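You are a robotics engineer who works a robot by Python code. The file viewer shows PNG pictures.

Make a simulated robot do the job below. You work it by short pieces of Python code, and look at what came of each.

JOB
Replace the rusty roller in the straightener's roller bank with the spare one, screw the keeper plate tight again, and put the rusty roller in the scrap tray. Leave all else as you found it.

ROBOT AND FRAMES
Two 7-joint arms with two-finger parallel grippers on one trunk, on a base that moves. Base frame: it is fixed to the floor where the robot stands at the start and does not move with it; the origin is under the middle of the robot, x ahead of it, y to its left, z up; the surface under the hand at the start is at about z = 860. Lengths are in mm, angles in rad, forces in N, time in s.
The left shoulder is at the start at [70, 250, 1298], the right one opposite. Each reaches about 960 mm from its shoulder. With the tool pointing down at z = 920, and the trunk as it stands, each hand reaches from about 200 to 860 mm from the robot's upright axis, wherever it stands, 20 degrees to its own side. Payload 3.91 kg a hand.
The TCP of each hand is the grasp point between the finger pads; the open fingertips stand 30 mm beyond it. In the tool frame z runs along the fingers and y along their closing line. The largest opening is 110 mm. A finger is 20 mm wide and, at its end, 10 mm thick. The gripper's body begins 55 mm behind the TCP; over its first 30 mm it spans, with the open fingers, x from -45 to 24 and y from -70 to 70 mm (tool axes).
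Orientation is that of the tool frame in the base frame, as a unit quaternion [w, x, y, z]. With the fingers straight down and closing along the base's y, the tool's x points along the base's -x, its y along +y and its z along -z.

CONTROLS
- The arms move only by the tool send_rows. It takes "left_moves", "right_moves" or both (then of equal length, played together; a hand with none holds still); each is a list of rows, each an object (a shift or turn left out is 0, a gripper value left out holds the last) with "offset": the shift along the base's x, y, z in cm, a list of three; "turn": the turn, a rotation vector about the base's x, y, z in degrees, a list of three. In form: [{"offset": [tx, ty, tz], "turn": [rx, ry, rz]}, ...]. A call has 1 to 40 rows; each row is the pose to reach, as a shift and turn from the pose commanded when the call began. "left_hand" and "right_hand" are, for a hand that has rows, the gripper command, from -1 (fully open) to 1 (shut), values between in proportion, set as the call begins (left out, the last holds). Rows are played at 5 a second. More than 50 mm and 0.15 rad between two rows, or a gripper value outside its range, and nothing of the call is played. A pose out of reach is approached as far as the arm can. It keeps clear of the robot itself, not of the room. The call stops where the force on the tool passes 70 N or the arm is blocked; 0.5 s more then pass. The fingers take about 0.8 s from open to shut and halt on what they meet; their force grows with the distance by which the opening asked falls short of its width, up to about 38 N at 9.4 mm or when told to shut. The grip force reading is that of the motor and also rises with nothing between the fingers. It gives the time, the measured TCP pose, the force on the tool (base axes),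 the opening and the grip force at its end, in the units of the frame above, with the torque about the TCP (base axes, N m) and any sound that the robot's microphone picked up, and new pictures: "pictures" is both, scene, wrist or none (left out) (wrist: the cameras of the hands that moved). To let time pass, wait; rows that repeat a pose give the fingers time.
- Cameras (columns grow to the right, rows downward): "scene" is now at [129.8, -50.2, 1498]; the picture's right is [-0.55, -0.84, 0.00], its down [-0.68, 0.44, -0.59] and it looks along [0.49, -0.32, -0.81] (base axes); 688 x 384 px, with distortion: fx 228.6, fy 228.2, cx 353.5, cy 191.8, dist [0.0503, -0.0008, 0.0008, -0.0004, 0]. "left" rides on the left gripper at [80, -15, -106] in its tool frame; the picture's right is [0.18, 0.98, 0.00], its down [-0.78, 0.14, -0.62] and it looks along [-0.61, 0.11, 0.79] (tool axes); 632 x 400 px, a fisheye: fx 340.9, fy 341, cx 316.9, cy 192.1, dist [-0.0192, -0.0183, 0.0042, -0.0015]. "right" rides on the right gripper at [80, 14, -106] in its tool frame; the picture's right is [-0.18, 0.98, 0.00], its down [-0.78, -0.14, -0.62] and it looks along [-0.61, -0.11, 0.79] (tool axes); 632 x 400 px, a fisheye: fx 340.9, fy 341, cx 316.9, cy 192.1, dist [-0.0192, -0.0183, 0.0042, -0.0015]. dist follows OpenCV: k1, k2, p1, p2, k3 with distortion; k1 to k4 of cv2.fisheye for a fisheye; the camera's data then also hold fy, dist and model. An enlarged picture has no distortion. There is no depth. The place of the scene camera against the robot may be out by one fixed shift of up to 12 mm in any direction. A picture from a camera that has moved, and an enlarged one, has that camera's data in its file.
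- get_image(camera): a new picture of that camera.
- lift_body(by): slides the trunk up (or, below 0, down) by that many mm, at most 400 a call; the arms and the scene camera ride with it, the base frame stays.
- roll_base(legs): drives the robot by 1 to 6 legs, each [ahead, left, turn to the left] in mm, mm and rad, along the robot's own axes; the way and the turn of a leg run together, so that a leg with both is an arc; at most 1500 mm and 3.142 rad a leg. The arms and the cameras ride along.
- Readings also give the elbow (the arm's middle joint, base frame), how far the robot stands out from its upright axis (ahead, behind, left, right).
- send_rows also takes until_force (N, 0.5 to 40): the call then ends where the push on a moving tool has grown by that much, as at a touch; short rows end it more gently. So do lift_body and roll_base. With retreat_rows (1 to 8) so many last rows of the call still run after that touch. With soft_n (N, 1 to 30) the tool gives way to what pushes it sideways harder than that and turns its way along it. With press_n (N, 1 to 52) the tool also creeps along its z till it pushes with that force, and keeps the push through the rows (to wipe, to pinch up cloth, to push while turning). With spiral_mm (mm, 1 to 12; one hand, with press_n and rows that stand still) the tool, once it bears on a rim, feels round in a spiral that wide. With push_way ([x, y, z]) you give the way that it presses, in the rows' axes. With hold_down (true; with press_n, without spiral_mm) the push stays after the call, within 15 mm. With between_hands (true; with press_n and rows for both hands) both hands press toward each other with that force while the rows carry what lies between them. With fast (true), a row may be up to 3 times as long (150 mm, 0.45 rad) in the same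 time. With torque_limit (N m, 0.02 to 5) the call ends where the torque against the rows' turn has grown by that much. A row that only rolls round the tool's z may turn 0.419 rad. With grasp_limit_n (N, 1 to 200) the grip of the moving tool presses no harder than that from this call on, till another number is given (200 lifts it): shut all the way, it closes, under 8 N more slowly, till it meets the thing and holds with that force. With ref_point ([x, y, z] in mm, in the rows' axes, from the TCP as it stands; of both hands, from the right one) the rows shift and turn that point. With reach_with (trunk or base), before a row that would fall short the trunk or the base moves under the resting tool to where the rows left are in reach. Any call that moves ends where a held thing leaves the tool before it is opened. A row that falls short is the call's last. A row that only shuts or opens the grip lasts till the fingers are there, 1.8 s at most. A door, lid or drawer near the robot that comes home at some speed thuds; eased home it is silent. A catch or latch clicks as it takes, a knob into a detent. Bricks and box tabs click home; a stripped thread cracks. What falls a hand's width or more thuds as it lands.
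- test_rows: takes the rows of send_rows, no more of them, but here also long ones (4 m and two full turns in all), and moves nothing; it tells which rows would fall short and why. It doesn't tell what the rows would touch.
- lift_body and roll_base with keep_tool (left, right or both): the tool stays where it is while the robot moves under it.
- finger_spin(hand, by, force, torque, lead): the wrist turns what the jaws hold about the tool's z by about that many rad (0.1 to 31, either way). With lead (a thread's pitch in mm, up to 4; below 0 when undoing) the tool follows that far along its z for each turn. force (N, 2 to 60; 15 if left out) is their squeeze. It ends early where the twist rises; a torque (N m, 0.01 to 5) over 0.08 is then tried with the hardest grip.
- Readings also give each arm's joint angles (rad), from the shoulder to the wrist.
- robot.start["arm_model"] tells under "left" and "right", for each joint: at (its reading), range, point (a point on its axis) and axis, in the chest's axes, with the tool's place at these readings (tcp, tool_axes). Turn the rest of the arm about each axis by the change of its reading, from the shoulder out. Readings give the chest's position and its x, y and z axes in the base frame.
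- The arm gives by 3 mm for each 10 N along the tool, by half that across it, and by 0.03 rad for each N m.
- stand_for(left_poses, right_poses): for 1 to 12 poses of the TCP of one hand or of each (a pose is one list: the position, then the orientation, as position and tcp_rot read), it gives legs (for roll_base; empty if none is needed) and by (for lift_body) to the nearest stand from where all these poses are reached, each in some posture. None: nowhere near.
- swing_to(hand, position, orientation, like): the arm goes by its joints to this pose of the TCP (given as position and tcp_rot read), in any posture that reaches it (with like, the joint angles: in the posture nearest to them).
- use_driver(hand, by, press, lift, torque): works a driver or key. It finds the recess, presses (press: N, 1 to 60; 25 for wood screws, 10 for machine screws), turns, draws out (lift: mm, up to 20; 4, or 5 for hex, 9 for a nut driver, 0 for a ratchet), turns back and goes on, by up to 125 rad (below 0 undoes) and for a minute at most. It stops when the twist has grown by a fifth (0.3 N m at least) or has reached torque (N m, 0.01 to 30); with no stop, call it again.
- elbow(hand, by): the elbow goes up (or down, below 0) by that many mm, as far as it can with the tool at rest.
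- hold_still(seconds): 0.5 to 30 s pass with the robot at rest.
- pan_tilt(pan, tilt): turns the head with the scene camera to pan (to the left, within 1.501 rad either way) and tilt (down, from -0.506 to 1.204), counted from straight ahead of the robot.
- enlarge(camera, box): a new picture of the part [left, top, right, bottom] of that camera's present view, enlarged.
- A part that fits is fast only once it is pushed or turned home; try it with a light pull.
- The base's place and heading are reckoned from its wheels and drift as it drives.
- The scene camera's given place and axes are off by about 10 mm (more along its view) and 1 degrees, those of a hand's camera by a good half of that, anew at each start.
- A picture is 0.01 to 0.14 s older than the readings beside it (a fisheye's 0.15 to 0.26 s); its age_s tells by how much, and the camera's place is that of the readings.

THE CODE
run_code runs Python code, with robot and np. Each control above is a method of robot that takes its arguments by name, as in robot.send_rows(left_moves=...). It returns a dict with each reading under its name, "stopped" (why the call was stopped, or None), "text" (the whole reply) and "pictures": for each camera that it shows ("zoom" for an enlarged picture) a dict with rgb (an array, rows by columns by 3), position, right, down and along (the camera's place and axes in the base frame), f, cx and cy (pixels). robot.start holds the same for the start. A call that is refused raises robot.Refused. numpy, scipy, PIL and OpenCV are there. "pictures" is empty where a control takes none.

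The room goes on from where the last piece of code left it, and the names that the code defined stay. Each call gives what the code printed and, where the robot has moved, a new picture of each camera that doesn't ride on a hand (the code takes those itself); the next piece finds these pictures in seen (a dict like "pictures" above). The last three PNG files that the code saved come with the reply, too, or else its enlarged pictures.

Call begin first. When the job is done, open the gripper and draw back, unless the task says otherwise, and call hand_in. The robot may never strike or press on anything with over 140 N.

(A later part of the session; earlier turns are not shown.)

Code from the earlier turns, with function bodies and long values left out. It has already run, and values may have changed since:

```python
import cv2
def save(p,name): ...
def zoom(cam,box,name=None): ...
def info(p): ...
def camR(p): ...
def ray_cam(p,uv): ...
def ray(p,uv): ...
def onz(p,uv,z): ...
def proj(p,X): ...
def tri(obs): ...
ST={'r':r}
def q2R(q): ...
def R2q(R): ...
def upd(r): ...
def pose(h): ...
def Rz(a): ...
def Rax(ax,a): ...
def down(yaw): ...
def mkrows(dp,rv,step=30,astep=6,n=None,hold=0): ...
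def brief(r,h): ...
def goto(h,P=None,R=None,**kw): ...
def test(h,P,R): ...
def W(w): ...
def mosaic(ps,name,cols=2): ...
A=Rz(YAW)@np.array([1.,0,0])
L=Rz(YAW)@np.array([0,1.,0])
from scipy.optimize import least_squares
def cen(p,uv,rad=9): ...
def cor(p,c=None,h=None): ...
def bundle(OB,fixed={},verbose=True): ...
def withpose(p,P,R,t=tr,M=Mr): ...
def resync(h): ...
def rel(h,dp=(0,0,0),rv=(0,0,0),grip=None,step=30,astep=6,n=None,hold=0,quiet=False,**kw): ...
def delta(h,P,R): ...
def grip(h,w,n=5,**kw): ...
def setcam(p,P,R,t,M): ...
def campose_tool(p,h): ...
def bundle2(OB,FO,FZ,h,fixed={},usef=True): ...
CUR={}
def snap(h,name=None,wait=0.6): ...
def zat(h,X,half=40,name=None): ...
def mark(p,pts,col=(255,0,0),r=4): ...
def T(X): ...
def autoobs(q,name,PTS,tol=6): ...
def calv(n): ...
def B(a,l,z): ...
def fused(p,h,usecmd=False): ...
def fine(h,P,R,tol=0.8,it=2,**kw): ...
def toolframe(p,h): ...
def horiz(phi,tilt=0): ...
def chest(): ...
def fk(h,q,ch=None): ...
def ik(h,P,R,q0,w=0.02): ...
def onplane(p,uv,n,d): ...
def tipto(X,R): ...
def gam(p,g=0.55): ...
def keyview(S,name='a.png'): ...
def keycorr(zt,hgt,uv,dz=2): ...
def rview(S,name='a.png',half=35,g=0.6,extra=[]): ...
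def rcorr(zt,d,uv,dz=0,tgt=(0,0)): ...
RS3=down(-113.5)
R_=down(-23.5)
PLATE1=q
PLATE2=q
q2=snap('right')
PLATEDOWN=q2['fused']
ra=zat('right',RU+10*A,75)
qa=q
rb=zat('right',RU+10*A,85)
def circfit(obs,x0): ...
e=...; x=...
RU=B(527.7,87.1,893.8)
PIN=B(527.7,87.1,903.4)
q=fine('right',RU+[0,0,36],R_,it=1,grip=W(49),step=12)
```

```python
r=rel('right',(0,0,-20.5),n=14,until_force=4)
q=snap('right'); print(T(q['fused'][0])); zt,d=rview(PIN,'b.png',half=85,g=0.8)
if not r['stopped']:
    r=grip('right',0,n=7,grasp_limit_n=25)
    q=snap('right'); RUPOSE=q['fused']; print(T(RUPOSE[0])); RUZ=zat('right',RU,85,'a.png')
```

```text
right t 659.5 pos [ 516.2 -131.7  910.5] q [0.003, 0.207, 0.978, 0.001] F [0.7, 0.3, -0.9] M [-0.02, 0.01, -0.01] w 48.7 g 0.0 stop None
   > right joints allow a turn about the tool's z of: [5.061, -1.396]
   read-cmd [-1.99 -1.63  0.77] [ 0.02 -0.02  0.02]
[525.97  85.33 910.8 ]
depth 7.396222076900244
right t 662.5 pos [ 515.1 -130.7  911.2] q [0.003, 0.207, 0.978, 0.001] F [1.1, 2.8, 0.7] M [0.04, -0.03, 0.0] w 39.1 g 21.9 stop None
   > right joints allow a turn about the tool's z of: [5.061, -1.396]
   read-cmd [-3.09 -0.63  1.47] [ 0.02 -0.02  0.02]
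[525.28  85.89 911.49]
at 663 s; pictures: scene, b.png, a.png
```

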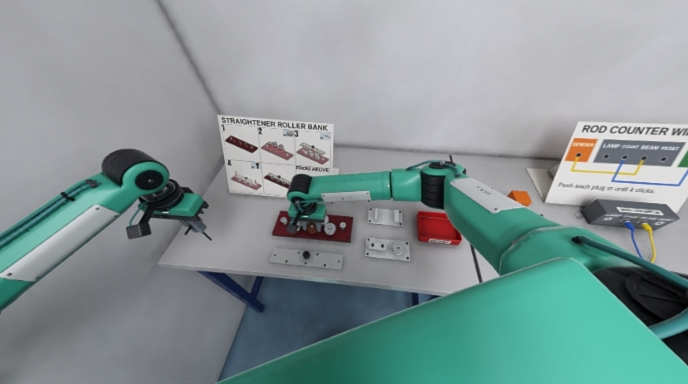

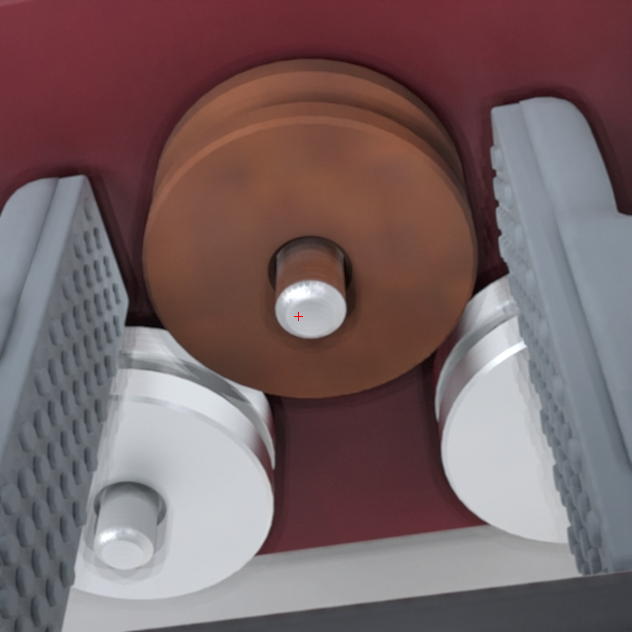

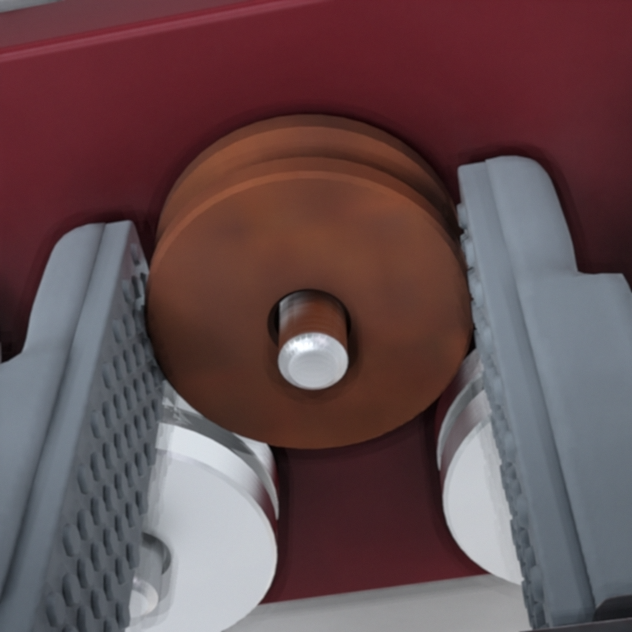

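```python
r=rel('right',0.8*L,n=2,quiet=True)
r=rel('right',(0,0,32),n=26,until_force=12)
r=rel('right',(0,0,40),step=15,quiet=True)
q=snap('right'); z=zat('right',PIN-[0,0,15],45)
goto('right',B(560,-150,1010),R_,step=25,quiet=True)
goto('right',B(560,-290,1010),R_,step=25,quiet=True)
q=snap('right'); mosaic([z,q],'a.png'); print(ST['r']['right_gripper_width'],ST['r']['right_joint angles'])
```

```text
right t 669.2 pos [ 517.2 -129.5  941.9] q [0.001, 0.207, 0.978, 0.001] F [0.0, 1.1, -1.4] M [0.01, -0.01, -0.03] w 39.1 g 22.1 stop None
   > right joints allow a turn about the tool's z of: [5.061, -1.396]
   read-cmd [-1.31 -0.17  0.17] [0.07 0.2  0.02]
39.1 [1.016, 1.241, -1.443, 2.046, -1.918, 1.304, -1.892]
at 676 s; pictures: scene, a.png
```

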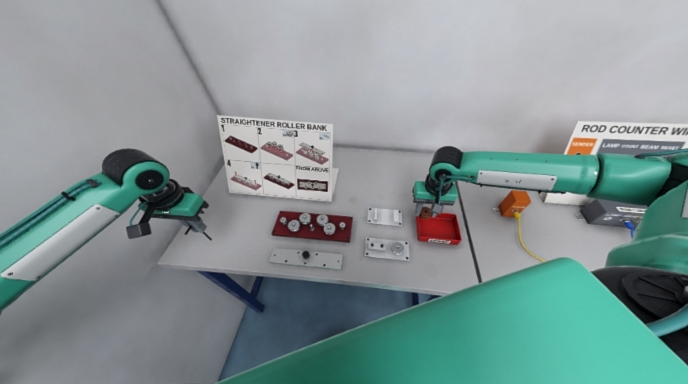

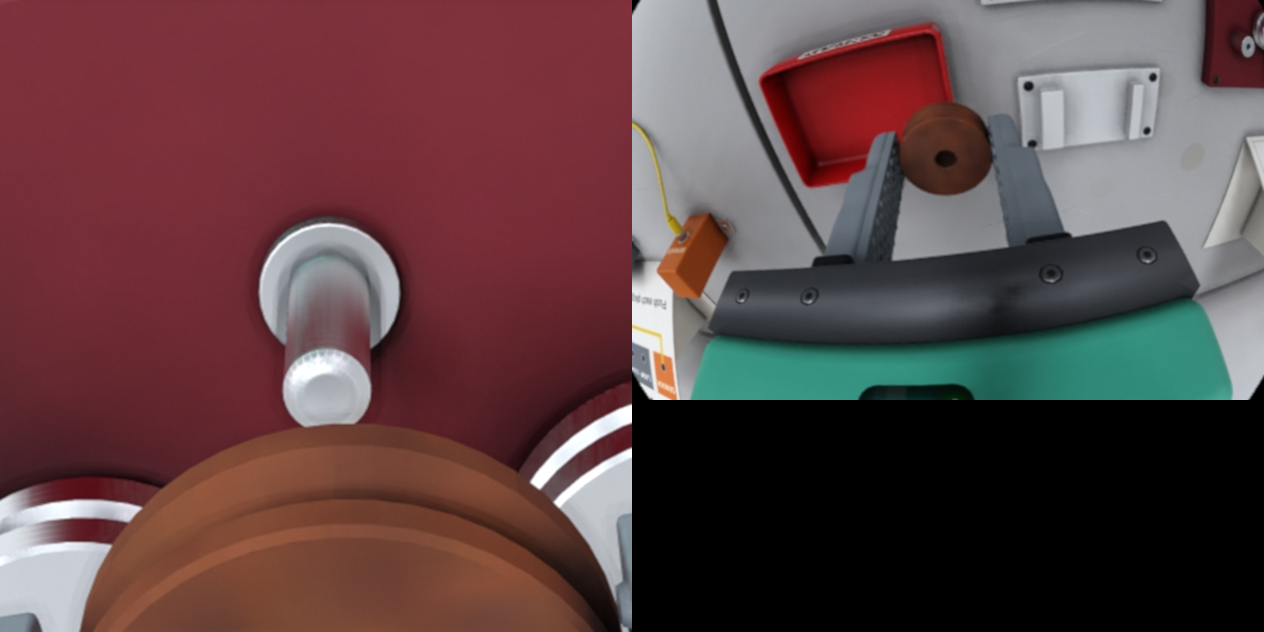

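```python
print('tray rim',T(onz(q,[(761-632,77),(937-632,22),(806-632,187)],890)))
RT=down(-60)
TMP=B(440,-320,860)
print(test('right',TMP+[0,0,40],RT))
goto('right',TMP+[0,0,110],RT,step=25,quiet=True)
q=fine('right',TMP+[0,0,46],RT,it=0,step=15)
r=rel('right',(0,0,-20),n=25,until_force=3)
q2=snap('right'); print(T(q2['fused'][0]),ST['r']['right_ft_force']); mosaic([q,q2],'a.png')
```

```text
tray rim [[ 528.19 -427.04  890.  ]
 [ 523.06 -289.48  890.  ]
 [ 635.41 -430.78  890.  ]]
every row is in reach
right at [ 439.94 -321.91  906.69] err [ 0.06  1.91 -0.69] [-0.09 -0.29 -0.27]
right t 684.7 pos [ 274.8 -471.4  893.6] q [-0.002, 0.498, 0.867, -0.001] F [-0.4, 0.1, -0.9] M [0.01, -0.01, -0.03] w 39.1 g 22.1 stop stopped in row 21 (right hand): the force on the tool changed by as much as was asked; the commanded pose now lies on the row's line, as far along as the tool got
   > right joints allow a turn about the tool's z of: [4.189, -2.094]
   > stopped in row 21 (right hand): the force on the tool changed by as much as was asked; the commanded pose now lies on the row's line, as far along as the tool got
   read-cmd [-0.29 -0.76  6.91] [-0.07 -0.04 -0.01]
   (resynced)
[ 439.63 -322.39  893.76] [-0.9, 0.0, 0.4]
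at 685 s; pictures: scene, a.png
```

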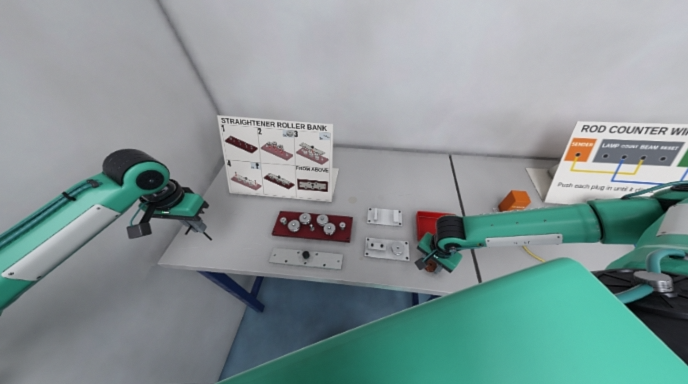

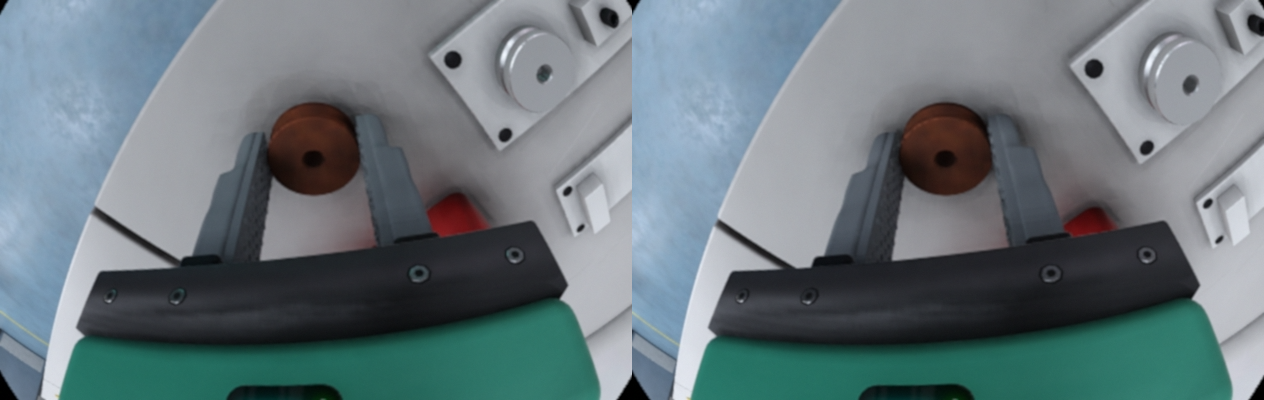

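```python
RUSTDOWN=q2['fused']
r=grip('right',56,n=5,quiet=True)
r=rel('right',(0,0,30),step=10,quiet=True)
r=rel('right',(0,0,50),step=20,quiet=True)
SP=B(485,-221,881)
q=fine('right',SP+[0,0,70]+55*L,RS3,it=0,grip=W(60)); sa=zat('right',SP,50)
q=fine('right',SP+[0,0,70]-25*L,RS3,it=0); sb=zat('right',SP,60)
mosaic([mark(sa,[SP]),mark(sb,[SP])],'a.png')
```

```text
right at [ 484.88 -162.41  949.55] err [ 0.12 -3.59  1.45] [-0.01  0.35  0.16]
right at [ 484.35 -247.73  952.62] err [ 0.65  1.73 -1.62] [-0.1  -0.19 -0.33]
at 694 s; pictures: scene, a.png
```

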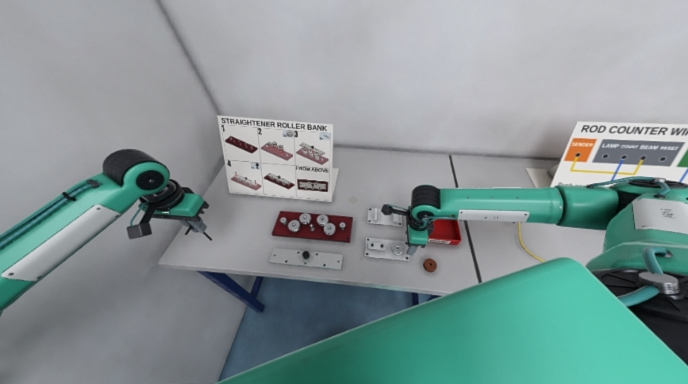

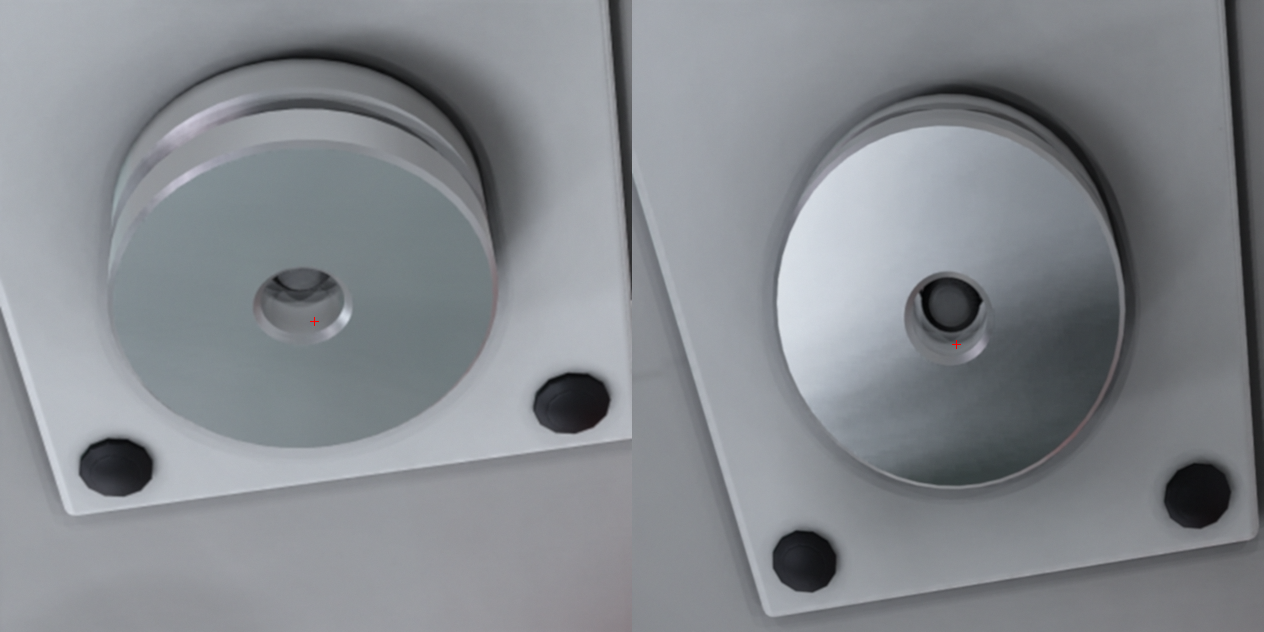

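```python
X,res=tri([(sa,(303,305)),(sb,(949-632,318))]); print(T(X),res)
SP=(onz(sa,[(303,305)],881)+onz(sb,[(949-632,318)],881))/2; print(T(SP))
q=fine('right',SP+[0,0,24],RS3,it=1,grip=W(52),step=10)
zt,d=rview(SP,half=85,g=0.9)
```

```text
[ 484.64 -217.67  882.33] [0.27 0.27]
[ 484.53 -218.38  881.  ]
right at [ 484.62 -218.64  903.78] err [-0.09  0.26  1.22] [ 0.12 -0.13  0.19]
depth 22.781387809950388
at 697 s; pictures: scene, a.png
```

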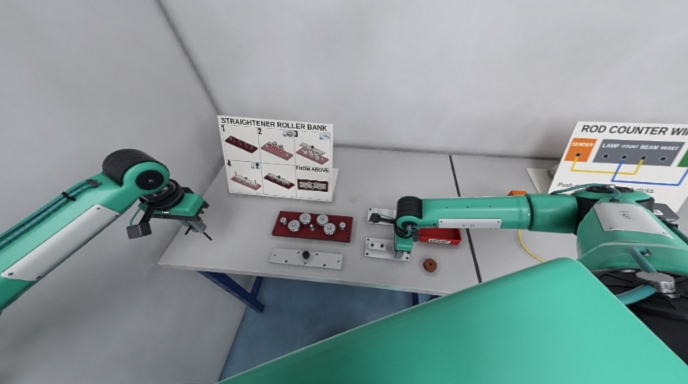

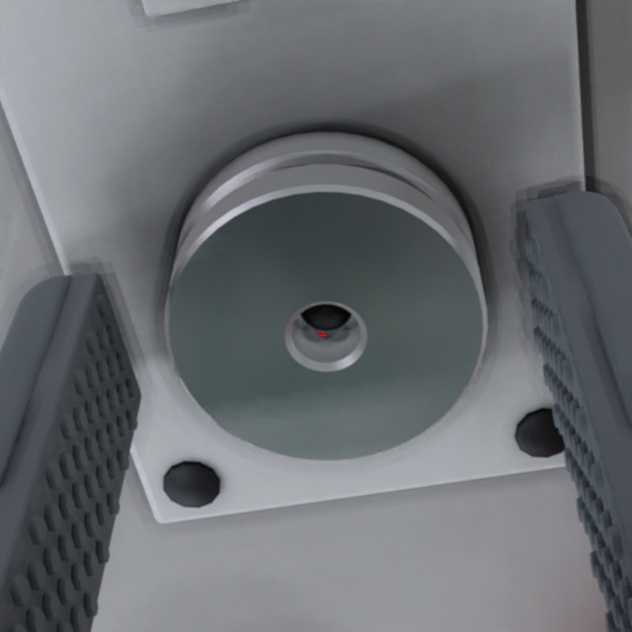

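```python
r=rel('right',(0,0,-6)+0.3*A,n=8,until_force=3)
r=grip('right',0,n=7,grasp_limit_n=30)
q=snap('right'); print(T(q['fused'][0]))
r=rel('right',(0,0,20),n=16,until_force=12)
r=rel('right',(0,0,60),step=15,quiet=True)
q=snap('right'); P,R=q['fused']; z=zat('right',P+R@[0,0,18],85); zt=toolframe(z,'right'); SPZ=zt
save({'rgb':mark(zt,[[0,0,17]])},'a.png')
```

```text
right t 699.1 pos [ 359.  -392.1  898.7] q [0.0, 0.837, 0.547, -0.002] F [0.6, 0.1, -0.5] M [-0.03, -0.02, 0.02] w 52.2 g 0.1 stop None
   > right joints allow a turn about the tool's z of: [3.84, -3.142]
   read-cmd [1.48 1.76 0.92] [-0.01  0.06  0.02]
right t 701.1 pos [ 358.  -392.9  897.6] q [0.003, 0.837, 0.547, 0.001] F [0.2, -0.2, 1.0] M [0.02, 0.03, 0.0] w 39.1 g 29.1 stop None
   > right joints allow a turn about the tool's z of: [3.84, -3.142]
   read-cmd [ 0.48  0.96 -0.18] [-0.11 -0.42  0.02]
[ 485.04 -217.22  897.81]
right t 705.2 pos [ 357.6 -392.1  918.8] q [0.004, 0.838, 0.546, 0.001] F [-0.3, 0.7, -1.5] M [0.0, 0.01, -0.04] w 39.1 g 29.3 stop None
   > right joints allow a turn about the tool's z of: [3.84, -3.142]
   read-cmd [0.08 1.76 1.02] [-0.2  -0.48 -0.14]
at 707 s; pictures: scene, a.png
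```

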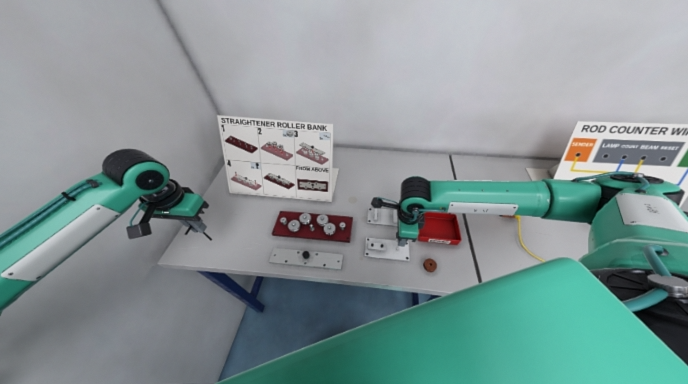

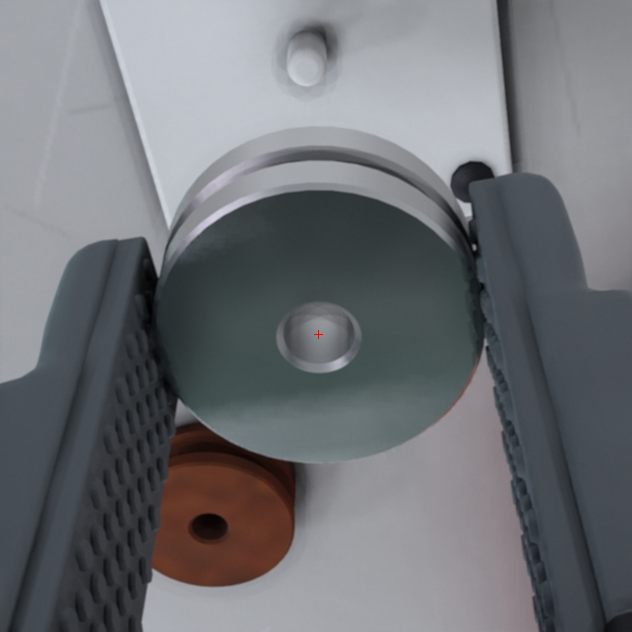

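```python
goto('right',B(510,-100,990),down(-60),step=25,quiet=True)
goto('right',PIN+[0,0,75],R_,step=25,quiet=True)
q=fine('right',PIN+[0,0,33+5],R_,it=1,step=10)
def pinviews(name='a.png'):
    q=CUR['right']; P,R=q['fused']; d=P[2]-PIN[2]
    z1=zat('right',PIN-64*L,25); z3=zat('right',PIN+64*L,25)
    a,b=toolframe(z1,'right'),toolframe(z3,'right')
    mosaic([mark(a,[[0,-64,d]]),mark(b,[[0,64,d]])],name); print('d',d)
    return a,b,d
a,b,d=pinviews()
```

```text
right at [526.35  87.1  941.61] err [ 1.35 -0.   -0.21] [-0.12  0.14 -0.2 ]
d 38.21395199413553
at 715 s; pictures: scene, a.png
```

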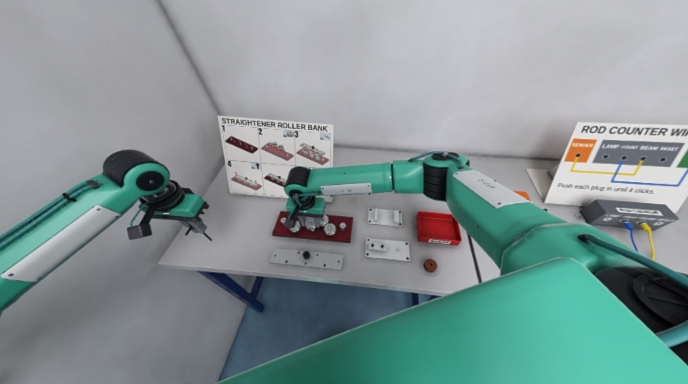

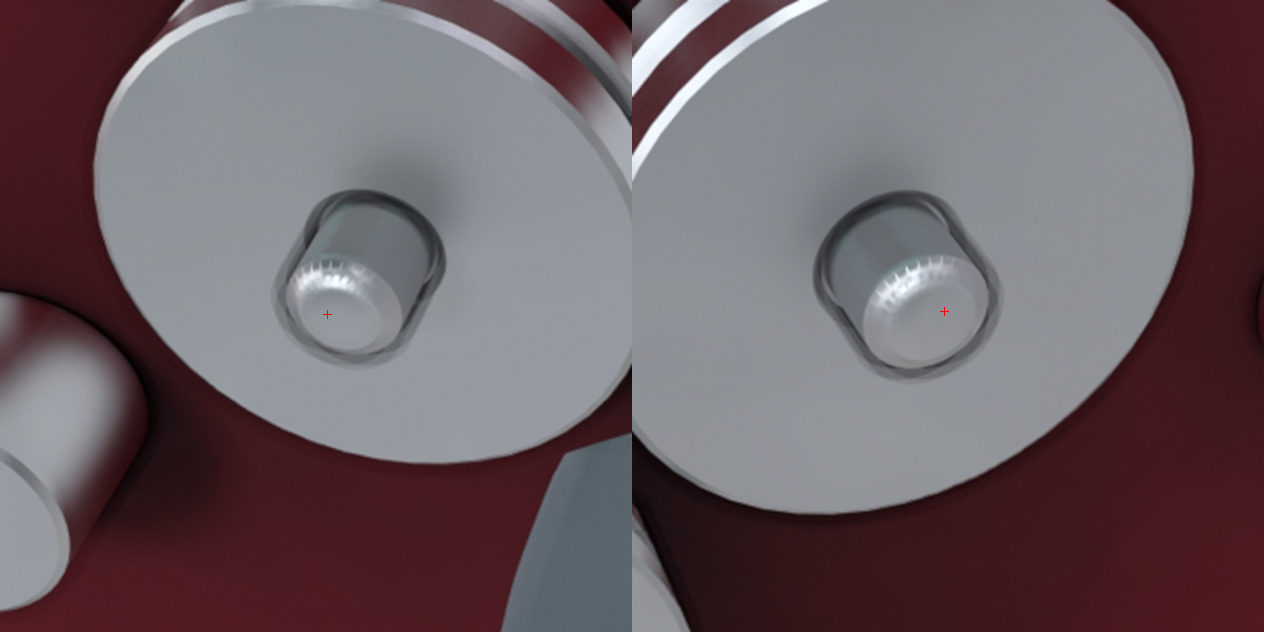

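```python
X1=onplane(a,[(337,319)],[0,0,1],d); X3=onplane(b,[(932-632,322)],[0,0,1],d); print(X1,X3,(X1+X3)/2,np.linalg.norm(X1-X3))
bore=onplane(SPZ,[(319,337)],[0,0,1],17); print(bore)
e=(X1+X3)/2-bore; e[2]=2
P,R=CUR['right']['fused']; rel('right',R@e,n=2,hold=2,quiet=True)
q=snap('right'); a,b,d=pinviews()
```

```text
[ -0.51 -63.47  38.21] [-0.64 63.3  38.21] [-0.57 -0.09 38.21] 126.76786838506447
[-0.43  0.08 17.  ]
d 36.12564771334871
at 717 s; pictures: scene, a.png
```

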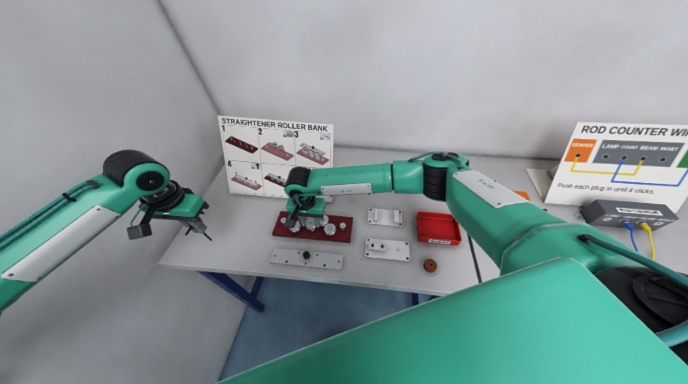

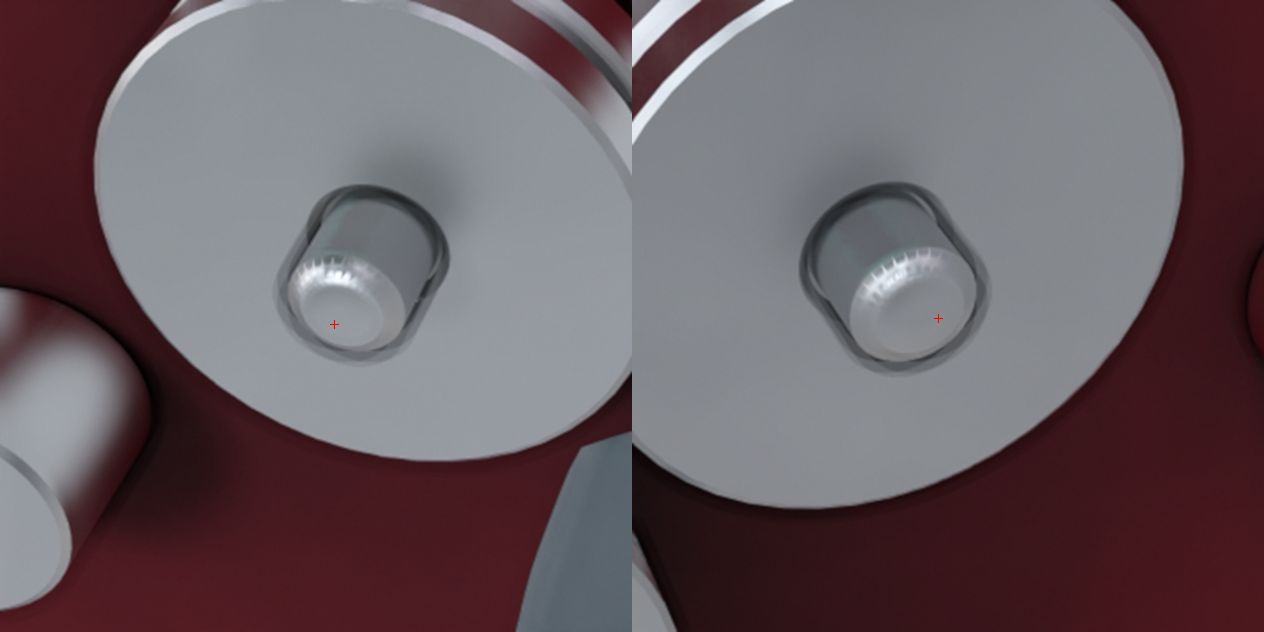

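```python
r=rel('right',(0,0,-32),n=36,until_force=6)
r=upd(robot.hold_still(seconds=1)); print(r['right_ft_force'],r['right_moment'])
q=snap('right'); print(T(q['fused'][0])); z=zat('right',RU,85,'a.png')
```

```text
right t 723.9 pos [ 518.9 -130.4  910.5] q [0.002, 0.202, 0.979, 0.001] F [1.8, 1.6, 3.0] M [0.0, 0.0, -0.06] w 39.1 g 29.5 stop None
   > right joints allow a turn about the tool's z of: [5.061, -1.396]
   read-cmd [ 1.4  -0.19  2.89] [-0.06 -0.11 -0.02]
[1.7, 2.2, 1.8] [-0.03, -0.04, -0.01]
[527.97  86.82 910.07]
at 726 s; pictures: scene, a.png
```

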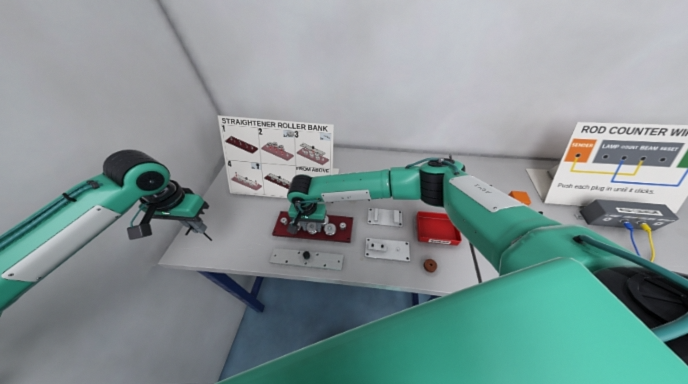

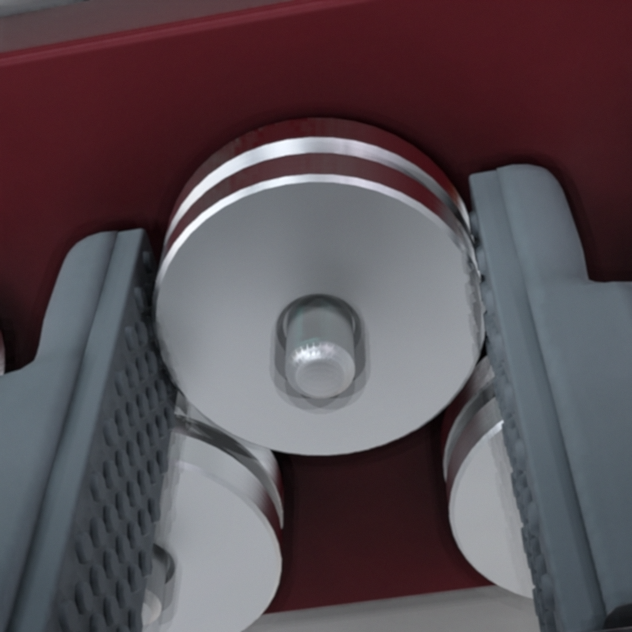

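```python
r=grip('right',49,n=5,quiet=True); resync('right')
r=rel('right',(0,0,30),step=6,quiet=True)
q=fine('right',B(490,86,985),R_,it=0,grip=W(70)); rc=zat('right',RU+10*A,75)
PD=PLATEDOWN[0].copy()
goto('right',PD+[0,0,50],R_,grip=W(36),quiet=True)
q=fine('right',PD+[0,0,0],R_,it=1,step=10)
KN2=PD.copy(); KN2[2]=918-935.4+PD[2]
zt,d=rview(KN2,'b.png',half=60)
mosaic([ra,rc],'a.png')
```

```text
right at [489.24  83.88 981.26] err [0.76 2.12 3.74] [0.05 0.05 0.28]
right at [433.07  85.75 900.79] err [-1.25 -0.32 -0.9 ] [ 0.08 -0.19 -0.06]
depth 18.29693373575958
at 735 s; pictures: scene, b.png, a.png
```

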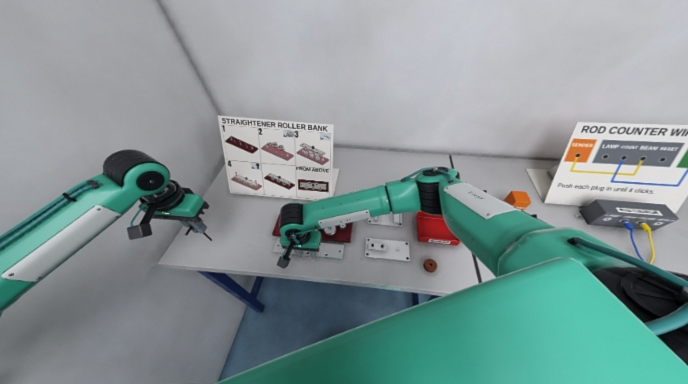

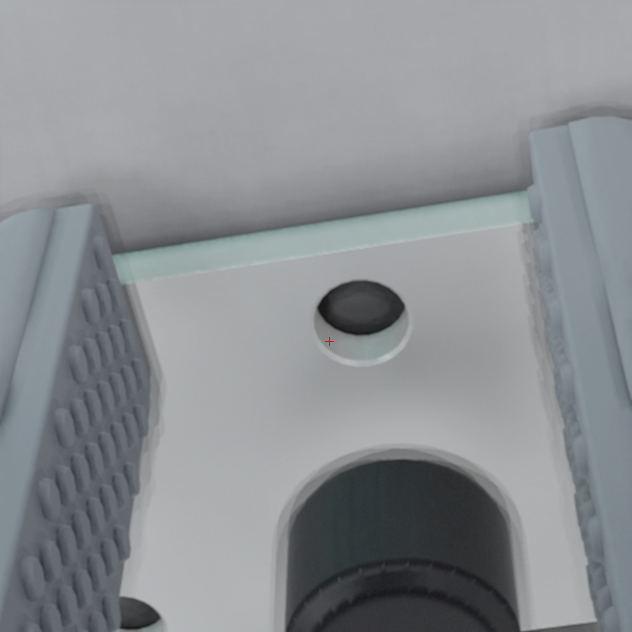

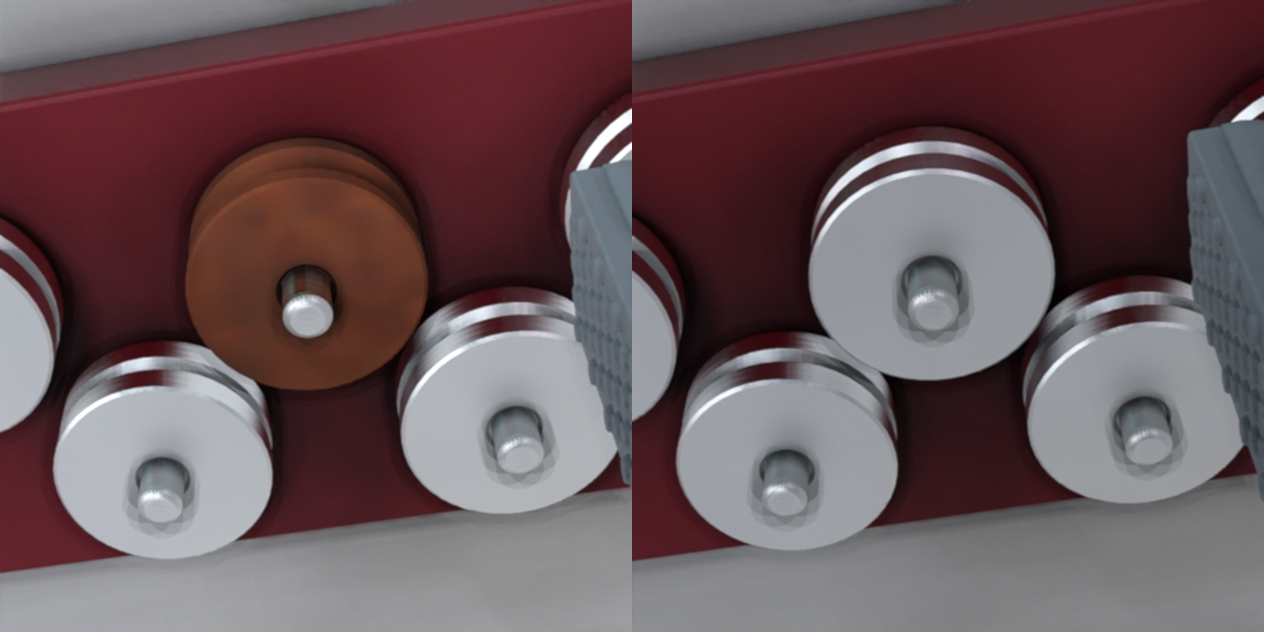

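```python
r=upd(robot.hold_still(seconds=1)); print(r['text'])
q=snap('right'); save(q,'a.png')
s5=zoom('scene',[255,200,365,280],'b.png')
```

```text
time_s: 736.1
left_position: [498.4, 145.0, 1088.1]
left_tcp_rot: [-0.001, 0.204, 0.979, -0.003]
left_ft_force: [0.7, 0.2, -0.1]
left_mean force: [-0.08, -0.16, 0.16]
left_moment: [-0.03, 0.01, -0.03]
left_gripper_width: 4.1
left_grasp_force: 38.5
left_joint angles: [0.915, 0.833, -0.993, 1.871, 1.182, -1.74, 0.466]
left_elbow: [245.5, 415.5, 1223.7]
right_position: [430.9, -93.9, 900.8]
right_tcp_rot: [-0.002, 0.203, 0.979, -0.001]
right_ft_force: [-0.3, -0.3, 0.8]
right_mean force: [0.11, 0.11, 0.07]
right_moment: [-0.01, 0.01, -0.01]
right_gripper_width: 35.6
right_grasp_force: 0.0
right_joint angles: [1.007, 0.246, -1.646, 1.564, -2.126, 1.374, -1.335]
right_elbow: [349.4, -447.9, 1176.5]
trunk travel left (down, up): [-822.0, 118.0]
robot x, y, heading: [-52.4, -119.5, 0.001]
stands out: [607.0, 290.0, 621.0, 393.0]
chest position: [-48.9, -118.3, 1386.4]
chest axes: [[1.0, 0.001, -0.0039], [-0.001, 1.0, -0.0011], [0.0039, 0.0011, 1.0]]
head pan, tilt: [-0.302, 0.901]
at 737 s; pictures: scene, a.png, b.png
```

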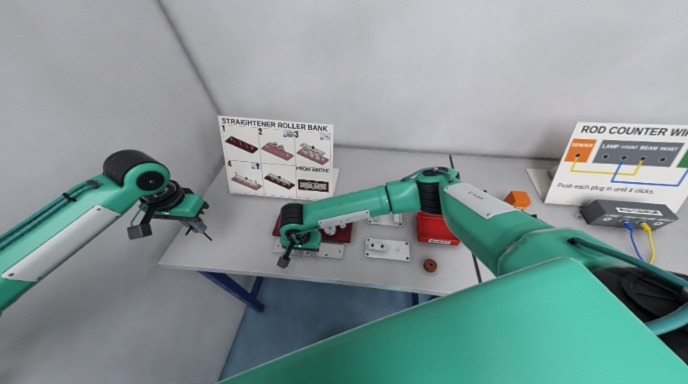

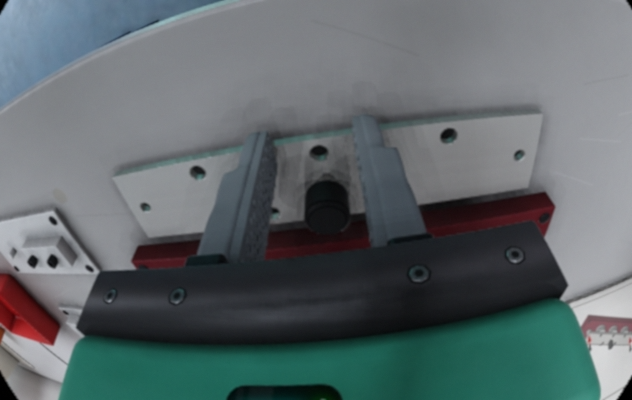

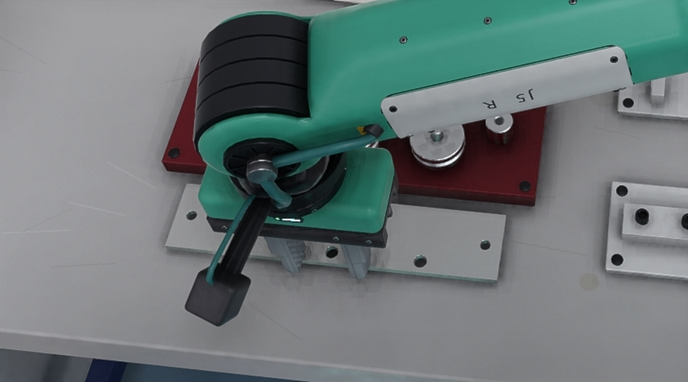

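```python
r=rel('right',(0,0,45),step=10,quiet=True)
q=fine('right',B(460,87,945),R_,it=0,grip=W(60)); save(q,'a.png'); QP=q
```

```text
right at [458.85  85.84 946.83] err [ 1.15  1.16 -1.83] [-0.17  0.3   0.02]
at 740 s; pictures: scene, a.png
```

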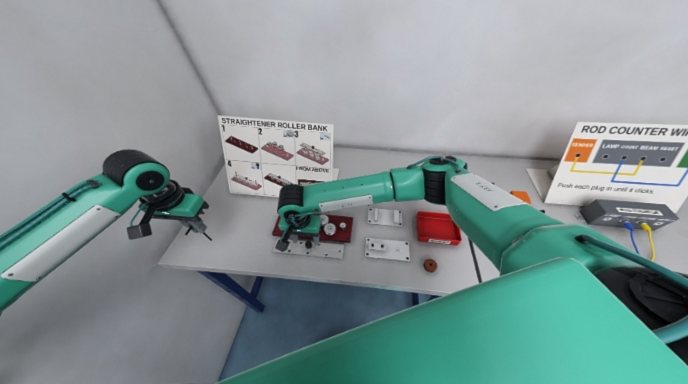

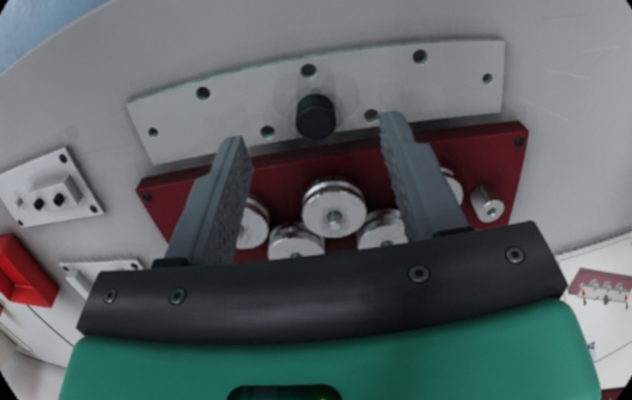

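```python
ZPT=865
h=T(onz(QP,[(153,132),(487,78),(203,93),(308,70),(420,56),(267,131)],ZPT)); print(h)
ang=np.degrees(np.arctan2(-(h[1,0]-h[0,0]),h[1,1]-h[0,1])); ang2=np.degrees(np.arctan2(-(h[4,0]-h[2,0]),h[4,1]-h[2,1])); print(ang,ang2)
kn=T(onz(QP,[(315,121)],882)); print(kn,(h[0]+h[1])/2)
RP=down(-23.5+(ang+ang2)/2)
KN2=B(kn[0],kn[1],882)
q=fine('right',B(kn[0],kn[1],915),RP,it=0,grip=W(38),step=10)
zt,d=rview(KN2,half=60)
```

```text
[[459.22 -21.51 865.  ]
 [459.5  193.68 865.  ]
 [442.22  22.55 865.  ]
 [441.96  86.12 865.  ]
 [442.36 150.05 865.  ]
 [475.91  53.96 865.  ]]
-0.07338648075109605 -0.05975198684749387
[466.07  85.64 882.  ] [459.36  86.09 865.  ]
right at [465.87  87.26 913.12] err [ 0.19 -1.62  1.88] [-0.09  0.17 -0.02]
depth 31.12271388086606
at 741 s; pictures: scene, a.png
```

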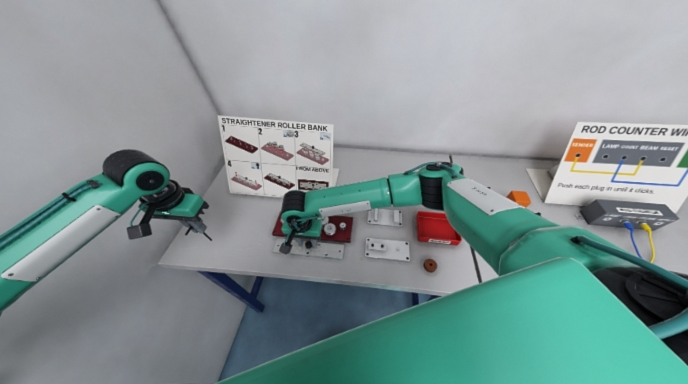

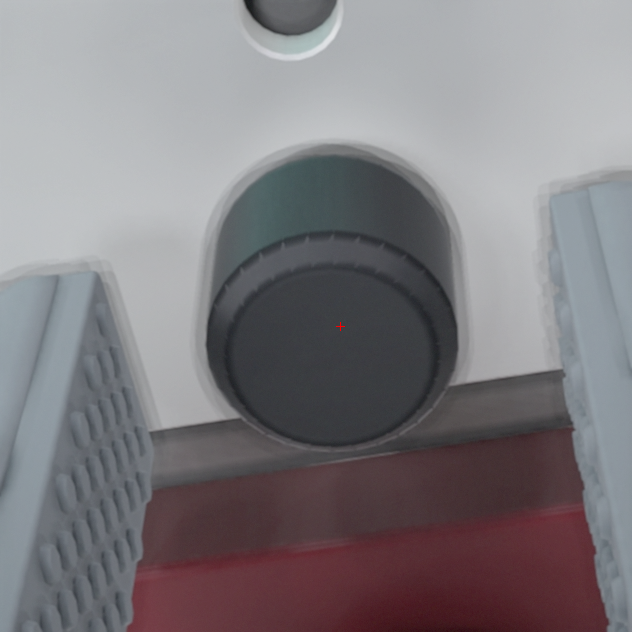

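```python
rcorr(zt,d,(332,355),dz=0)
r=rel('right',(0,0,-14.5),n=10,until_force=3)
q=snap('right'); zt,d=rview(KN2,'b.png',half=60)
r=grip('right',0,n=7,grasp_limit_n=200)
q=snap('right'); print(T(q['fused'][0])); PLATE3=q
r=rel('right',(0,0,12),step=3)
r=rel('right',(0,0,45),step=10,quiet=True)
q=snap('right'); mosaic([PLATE3,q,PLATE1,PLATE2],'a.png')
```

```text
corr [-2.86 -1.29  0.  ]
right t 744.8 pos [ 463.1 -108.9  899.4] q [0.001, 0.204, 0.979, 0.001] F [0.6, 0.2, -0.6] M [0.01, -0.07, -0.01] w 37.6 g 0.1 stop None
   > right joints allow a turn about the tool's z of: [4.887, -1.571]
   read-cmd [-1.04 -0.83  0.77] [0.   0.04 0.  ]
depth 17.269794103811932
right t 747.1 pos [ 463.9 -110.   900.2] q [0.001, 0.204, 0.979, 0.001] F [0.1, -0.3, -0.4] M [0.2, -0.11, -0.01] w 20.5 g 37.8 stop None
   > right joints allow a turn about the tool's z of: [4.887, -1.571]
   read-cmd [-0.24 -1.93  1.57] [0.   0.04 0.  ]
[469.64  85.07 899.42]
right t 749.0 pos [ 463.9 -108.4  911.5] q [0.001, 0.204, 0.979, 0.0] F [0.3, 0.6, -1.7] M [0.0, -0.01, -0.03] w 20.5 g 37.9 stop None
   > right joints allow a turn about the tool's z of: [4.887, -1.571]
   read-cmd [-0.24 -0.33  0.87] [-0.11  0.06  0.  ]
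at 751 s; pictures: scene, b.png, a.png
```

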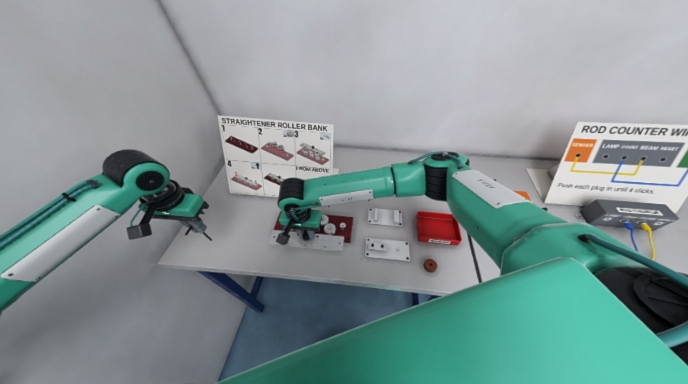

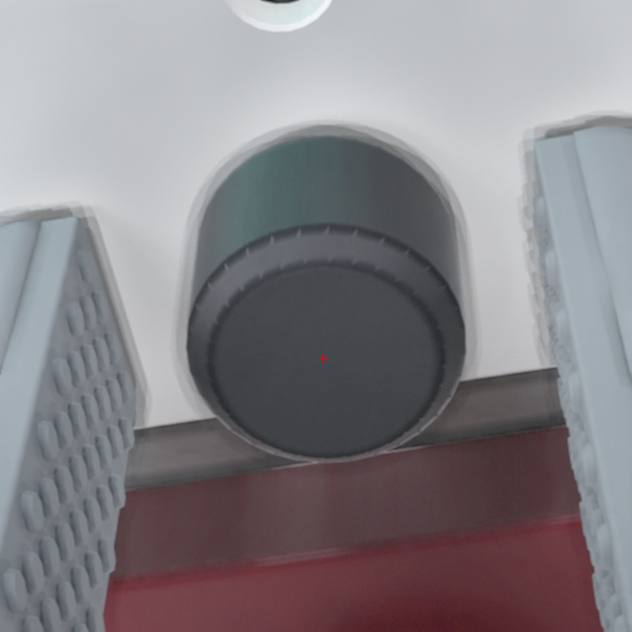

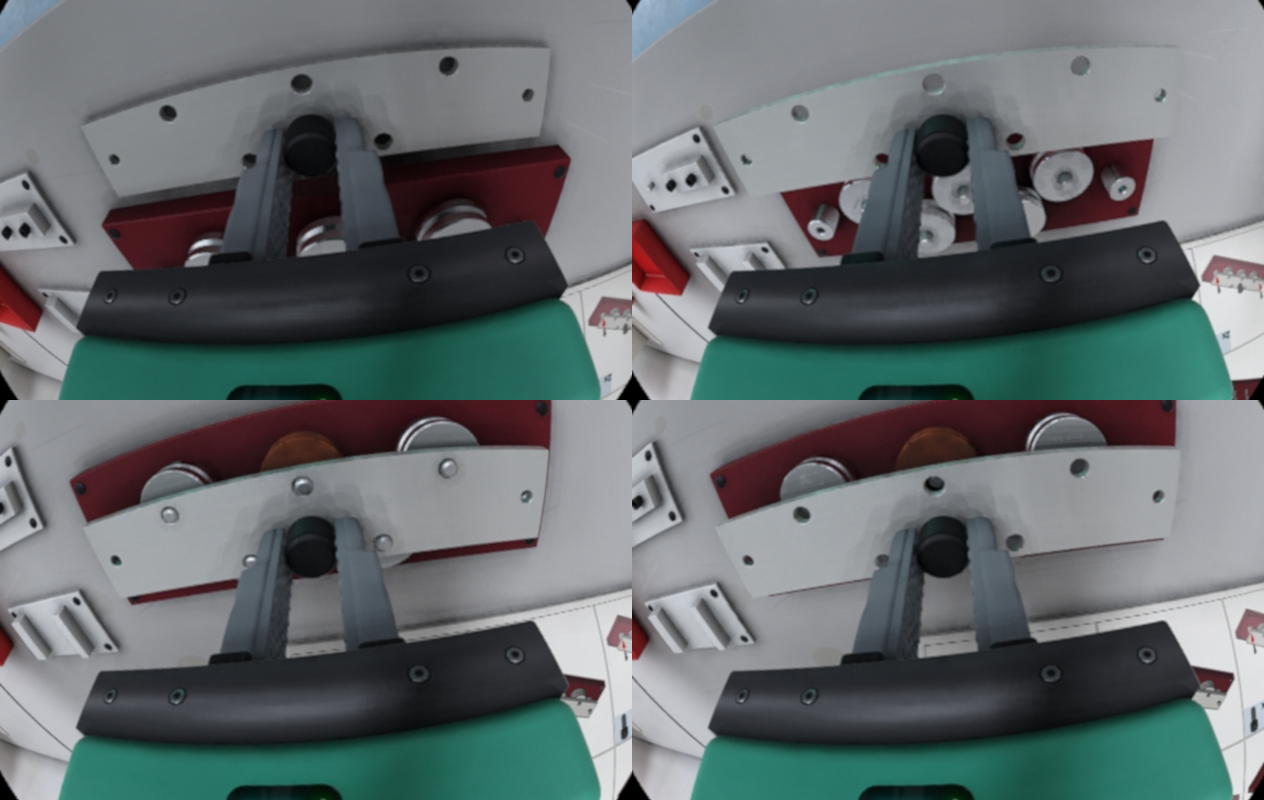

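```python
def cenc(p,uv,ch=0,rad=9):
    pp={'rgb':np.repeat(np.asarray(p['rgb'])[:,:,ch:ch+1],3,2)}
    g=cv2.GaussianBlur(pp['rgb'][:,:,0].astype(float),(0,0),1.5); u,v=int(round(uv[0])),int(round(uv[1]))
    y0=max(0,v-4); s=g[y0:v+5,u-4:u+5]; j,i=np.unravel_index(s.argmin(),s.shape)
    return cen(pp,(u-4+i,y0+j),rad)
goto('right',B(553.5,87,962),R_,step=12,quiet=True)
q=fine('right',B(553.5,87,946),R_,it=1,step=6)
print(cenc(PLATE1,(80,88)),cenc(PLATE1,(541,9),rad=8),cenc(PLATE2,(717-632,79)),cenc(PLATE2,(1167-632,5)))
P,R=q['fused']
z1=zat('right',PIN-64*L,35); z3=zat('right',PIN+64*L,35); z2=zat('right',PIN,35)
mosaic([z1,z3,z2,q],'a.png')
```

```text
right at [553.98  86.79 944.65] err [-0.48  0.21  1.35] [-0.04 -0.35  0.03]
[80.54 88.56] None [88.86 81.85] None
at 756 s; pictures: scene, a.png
```

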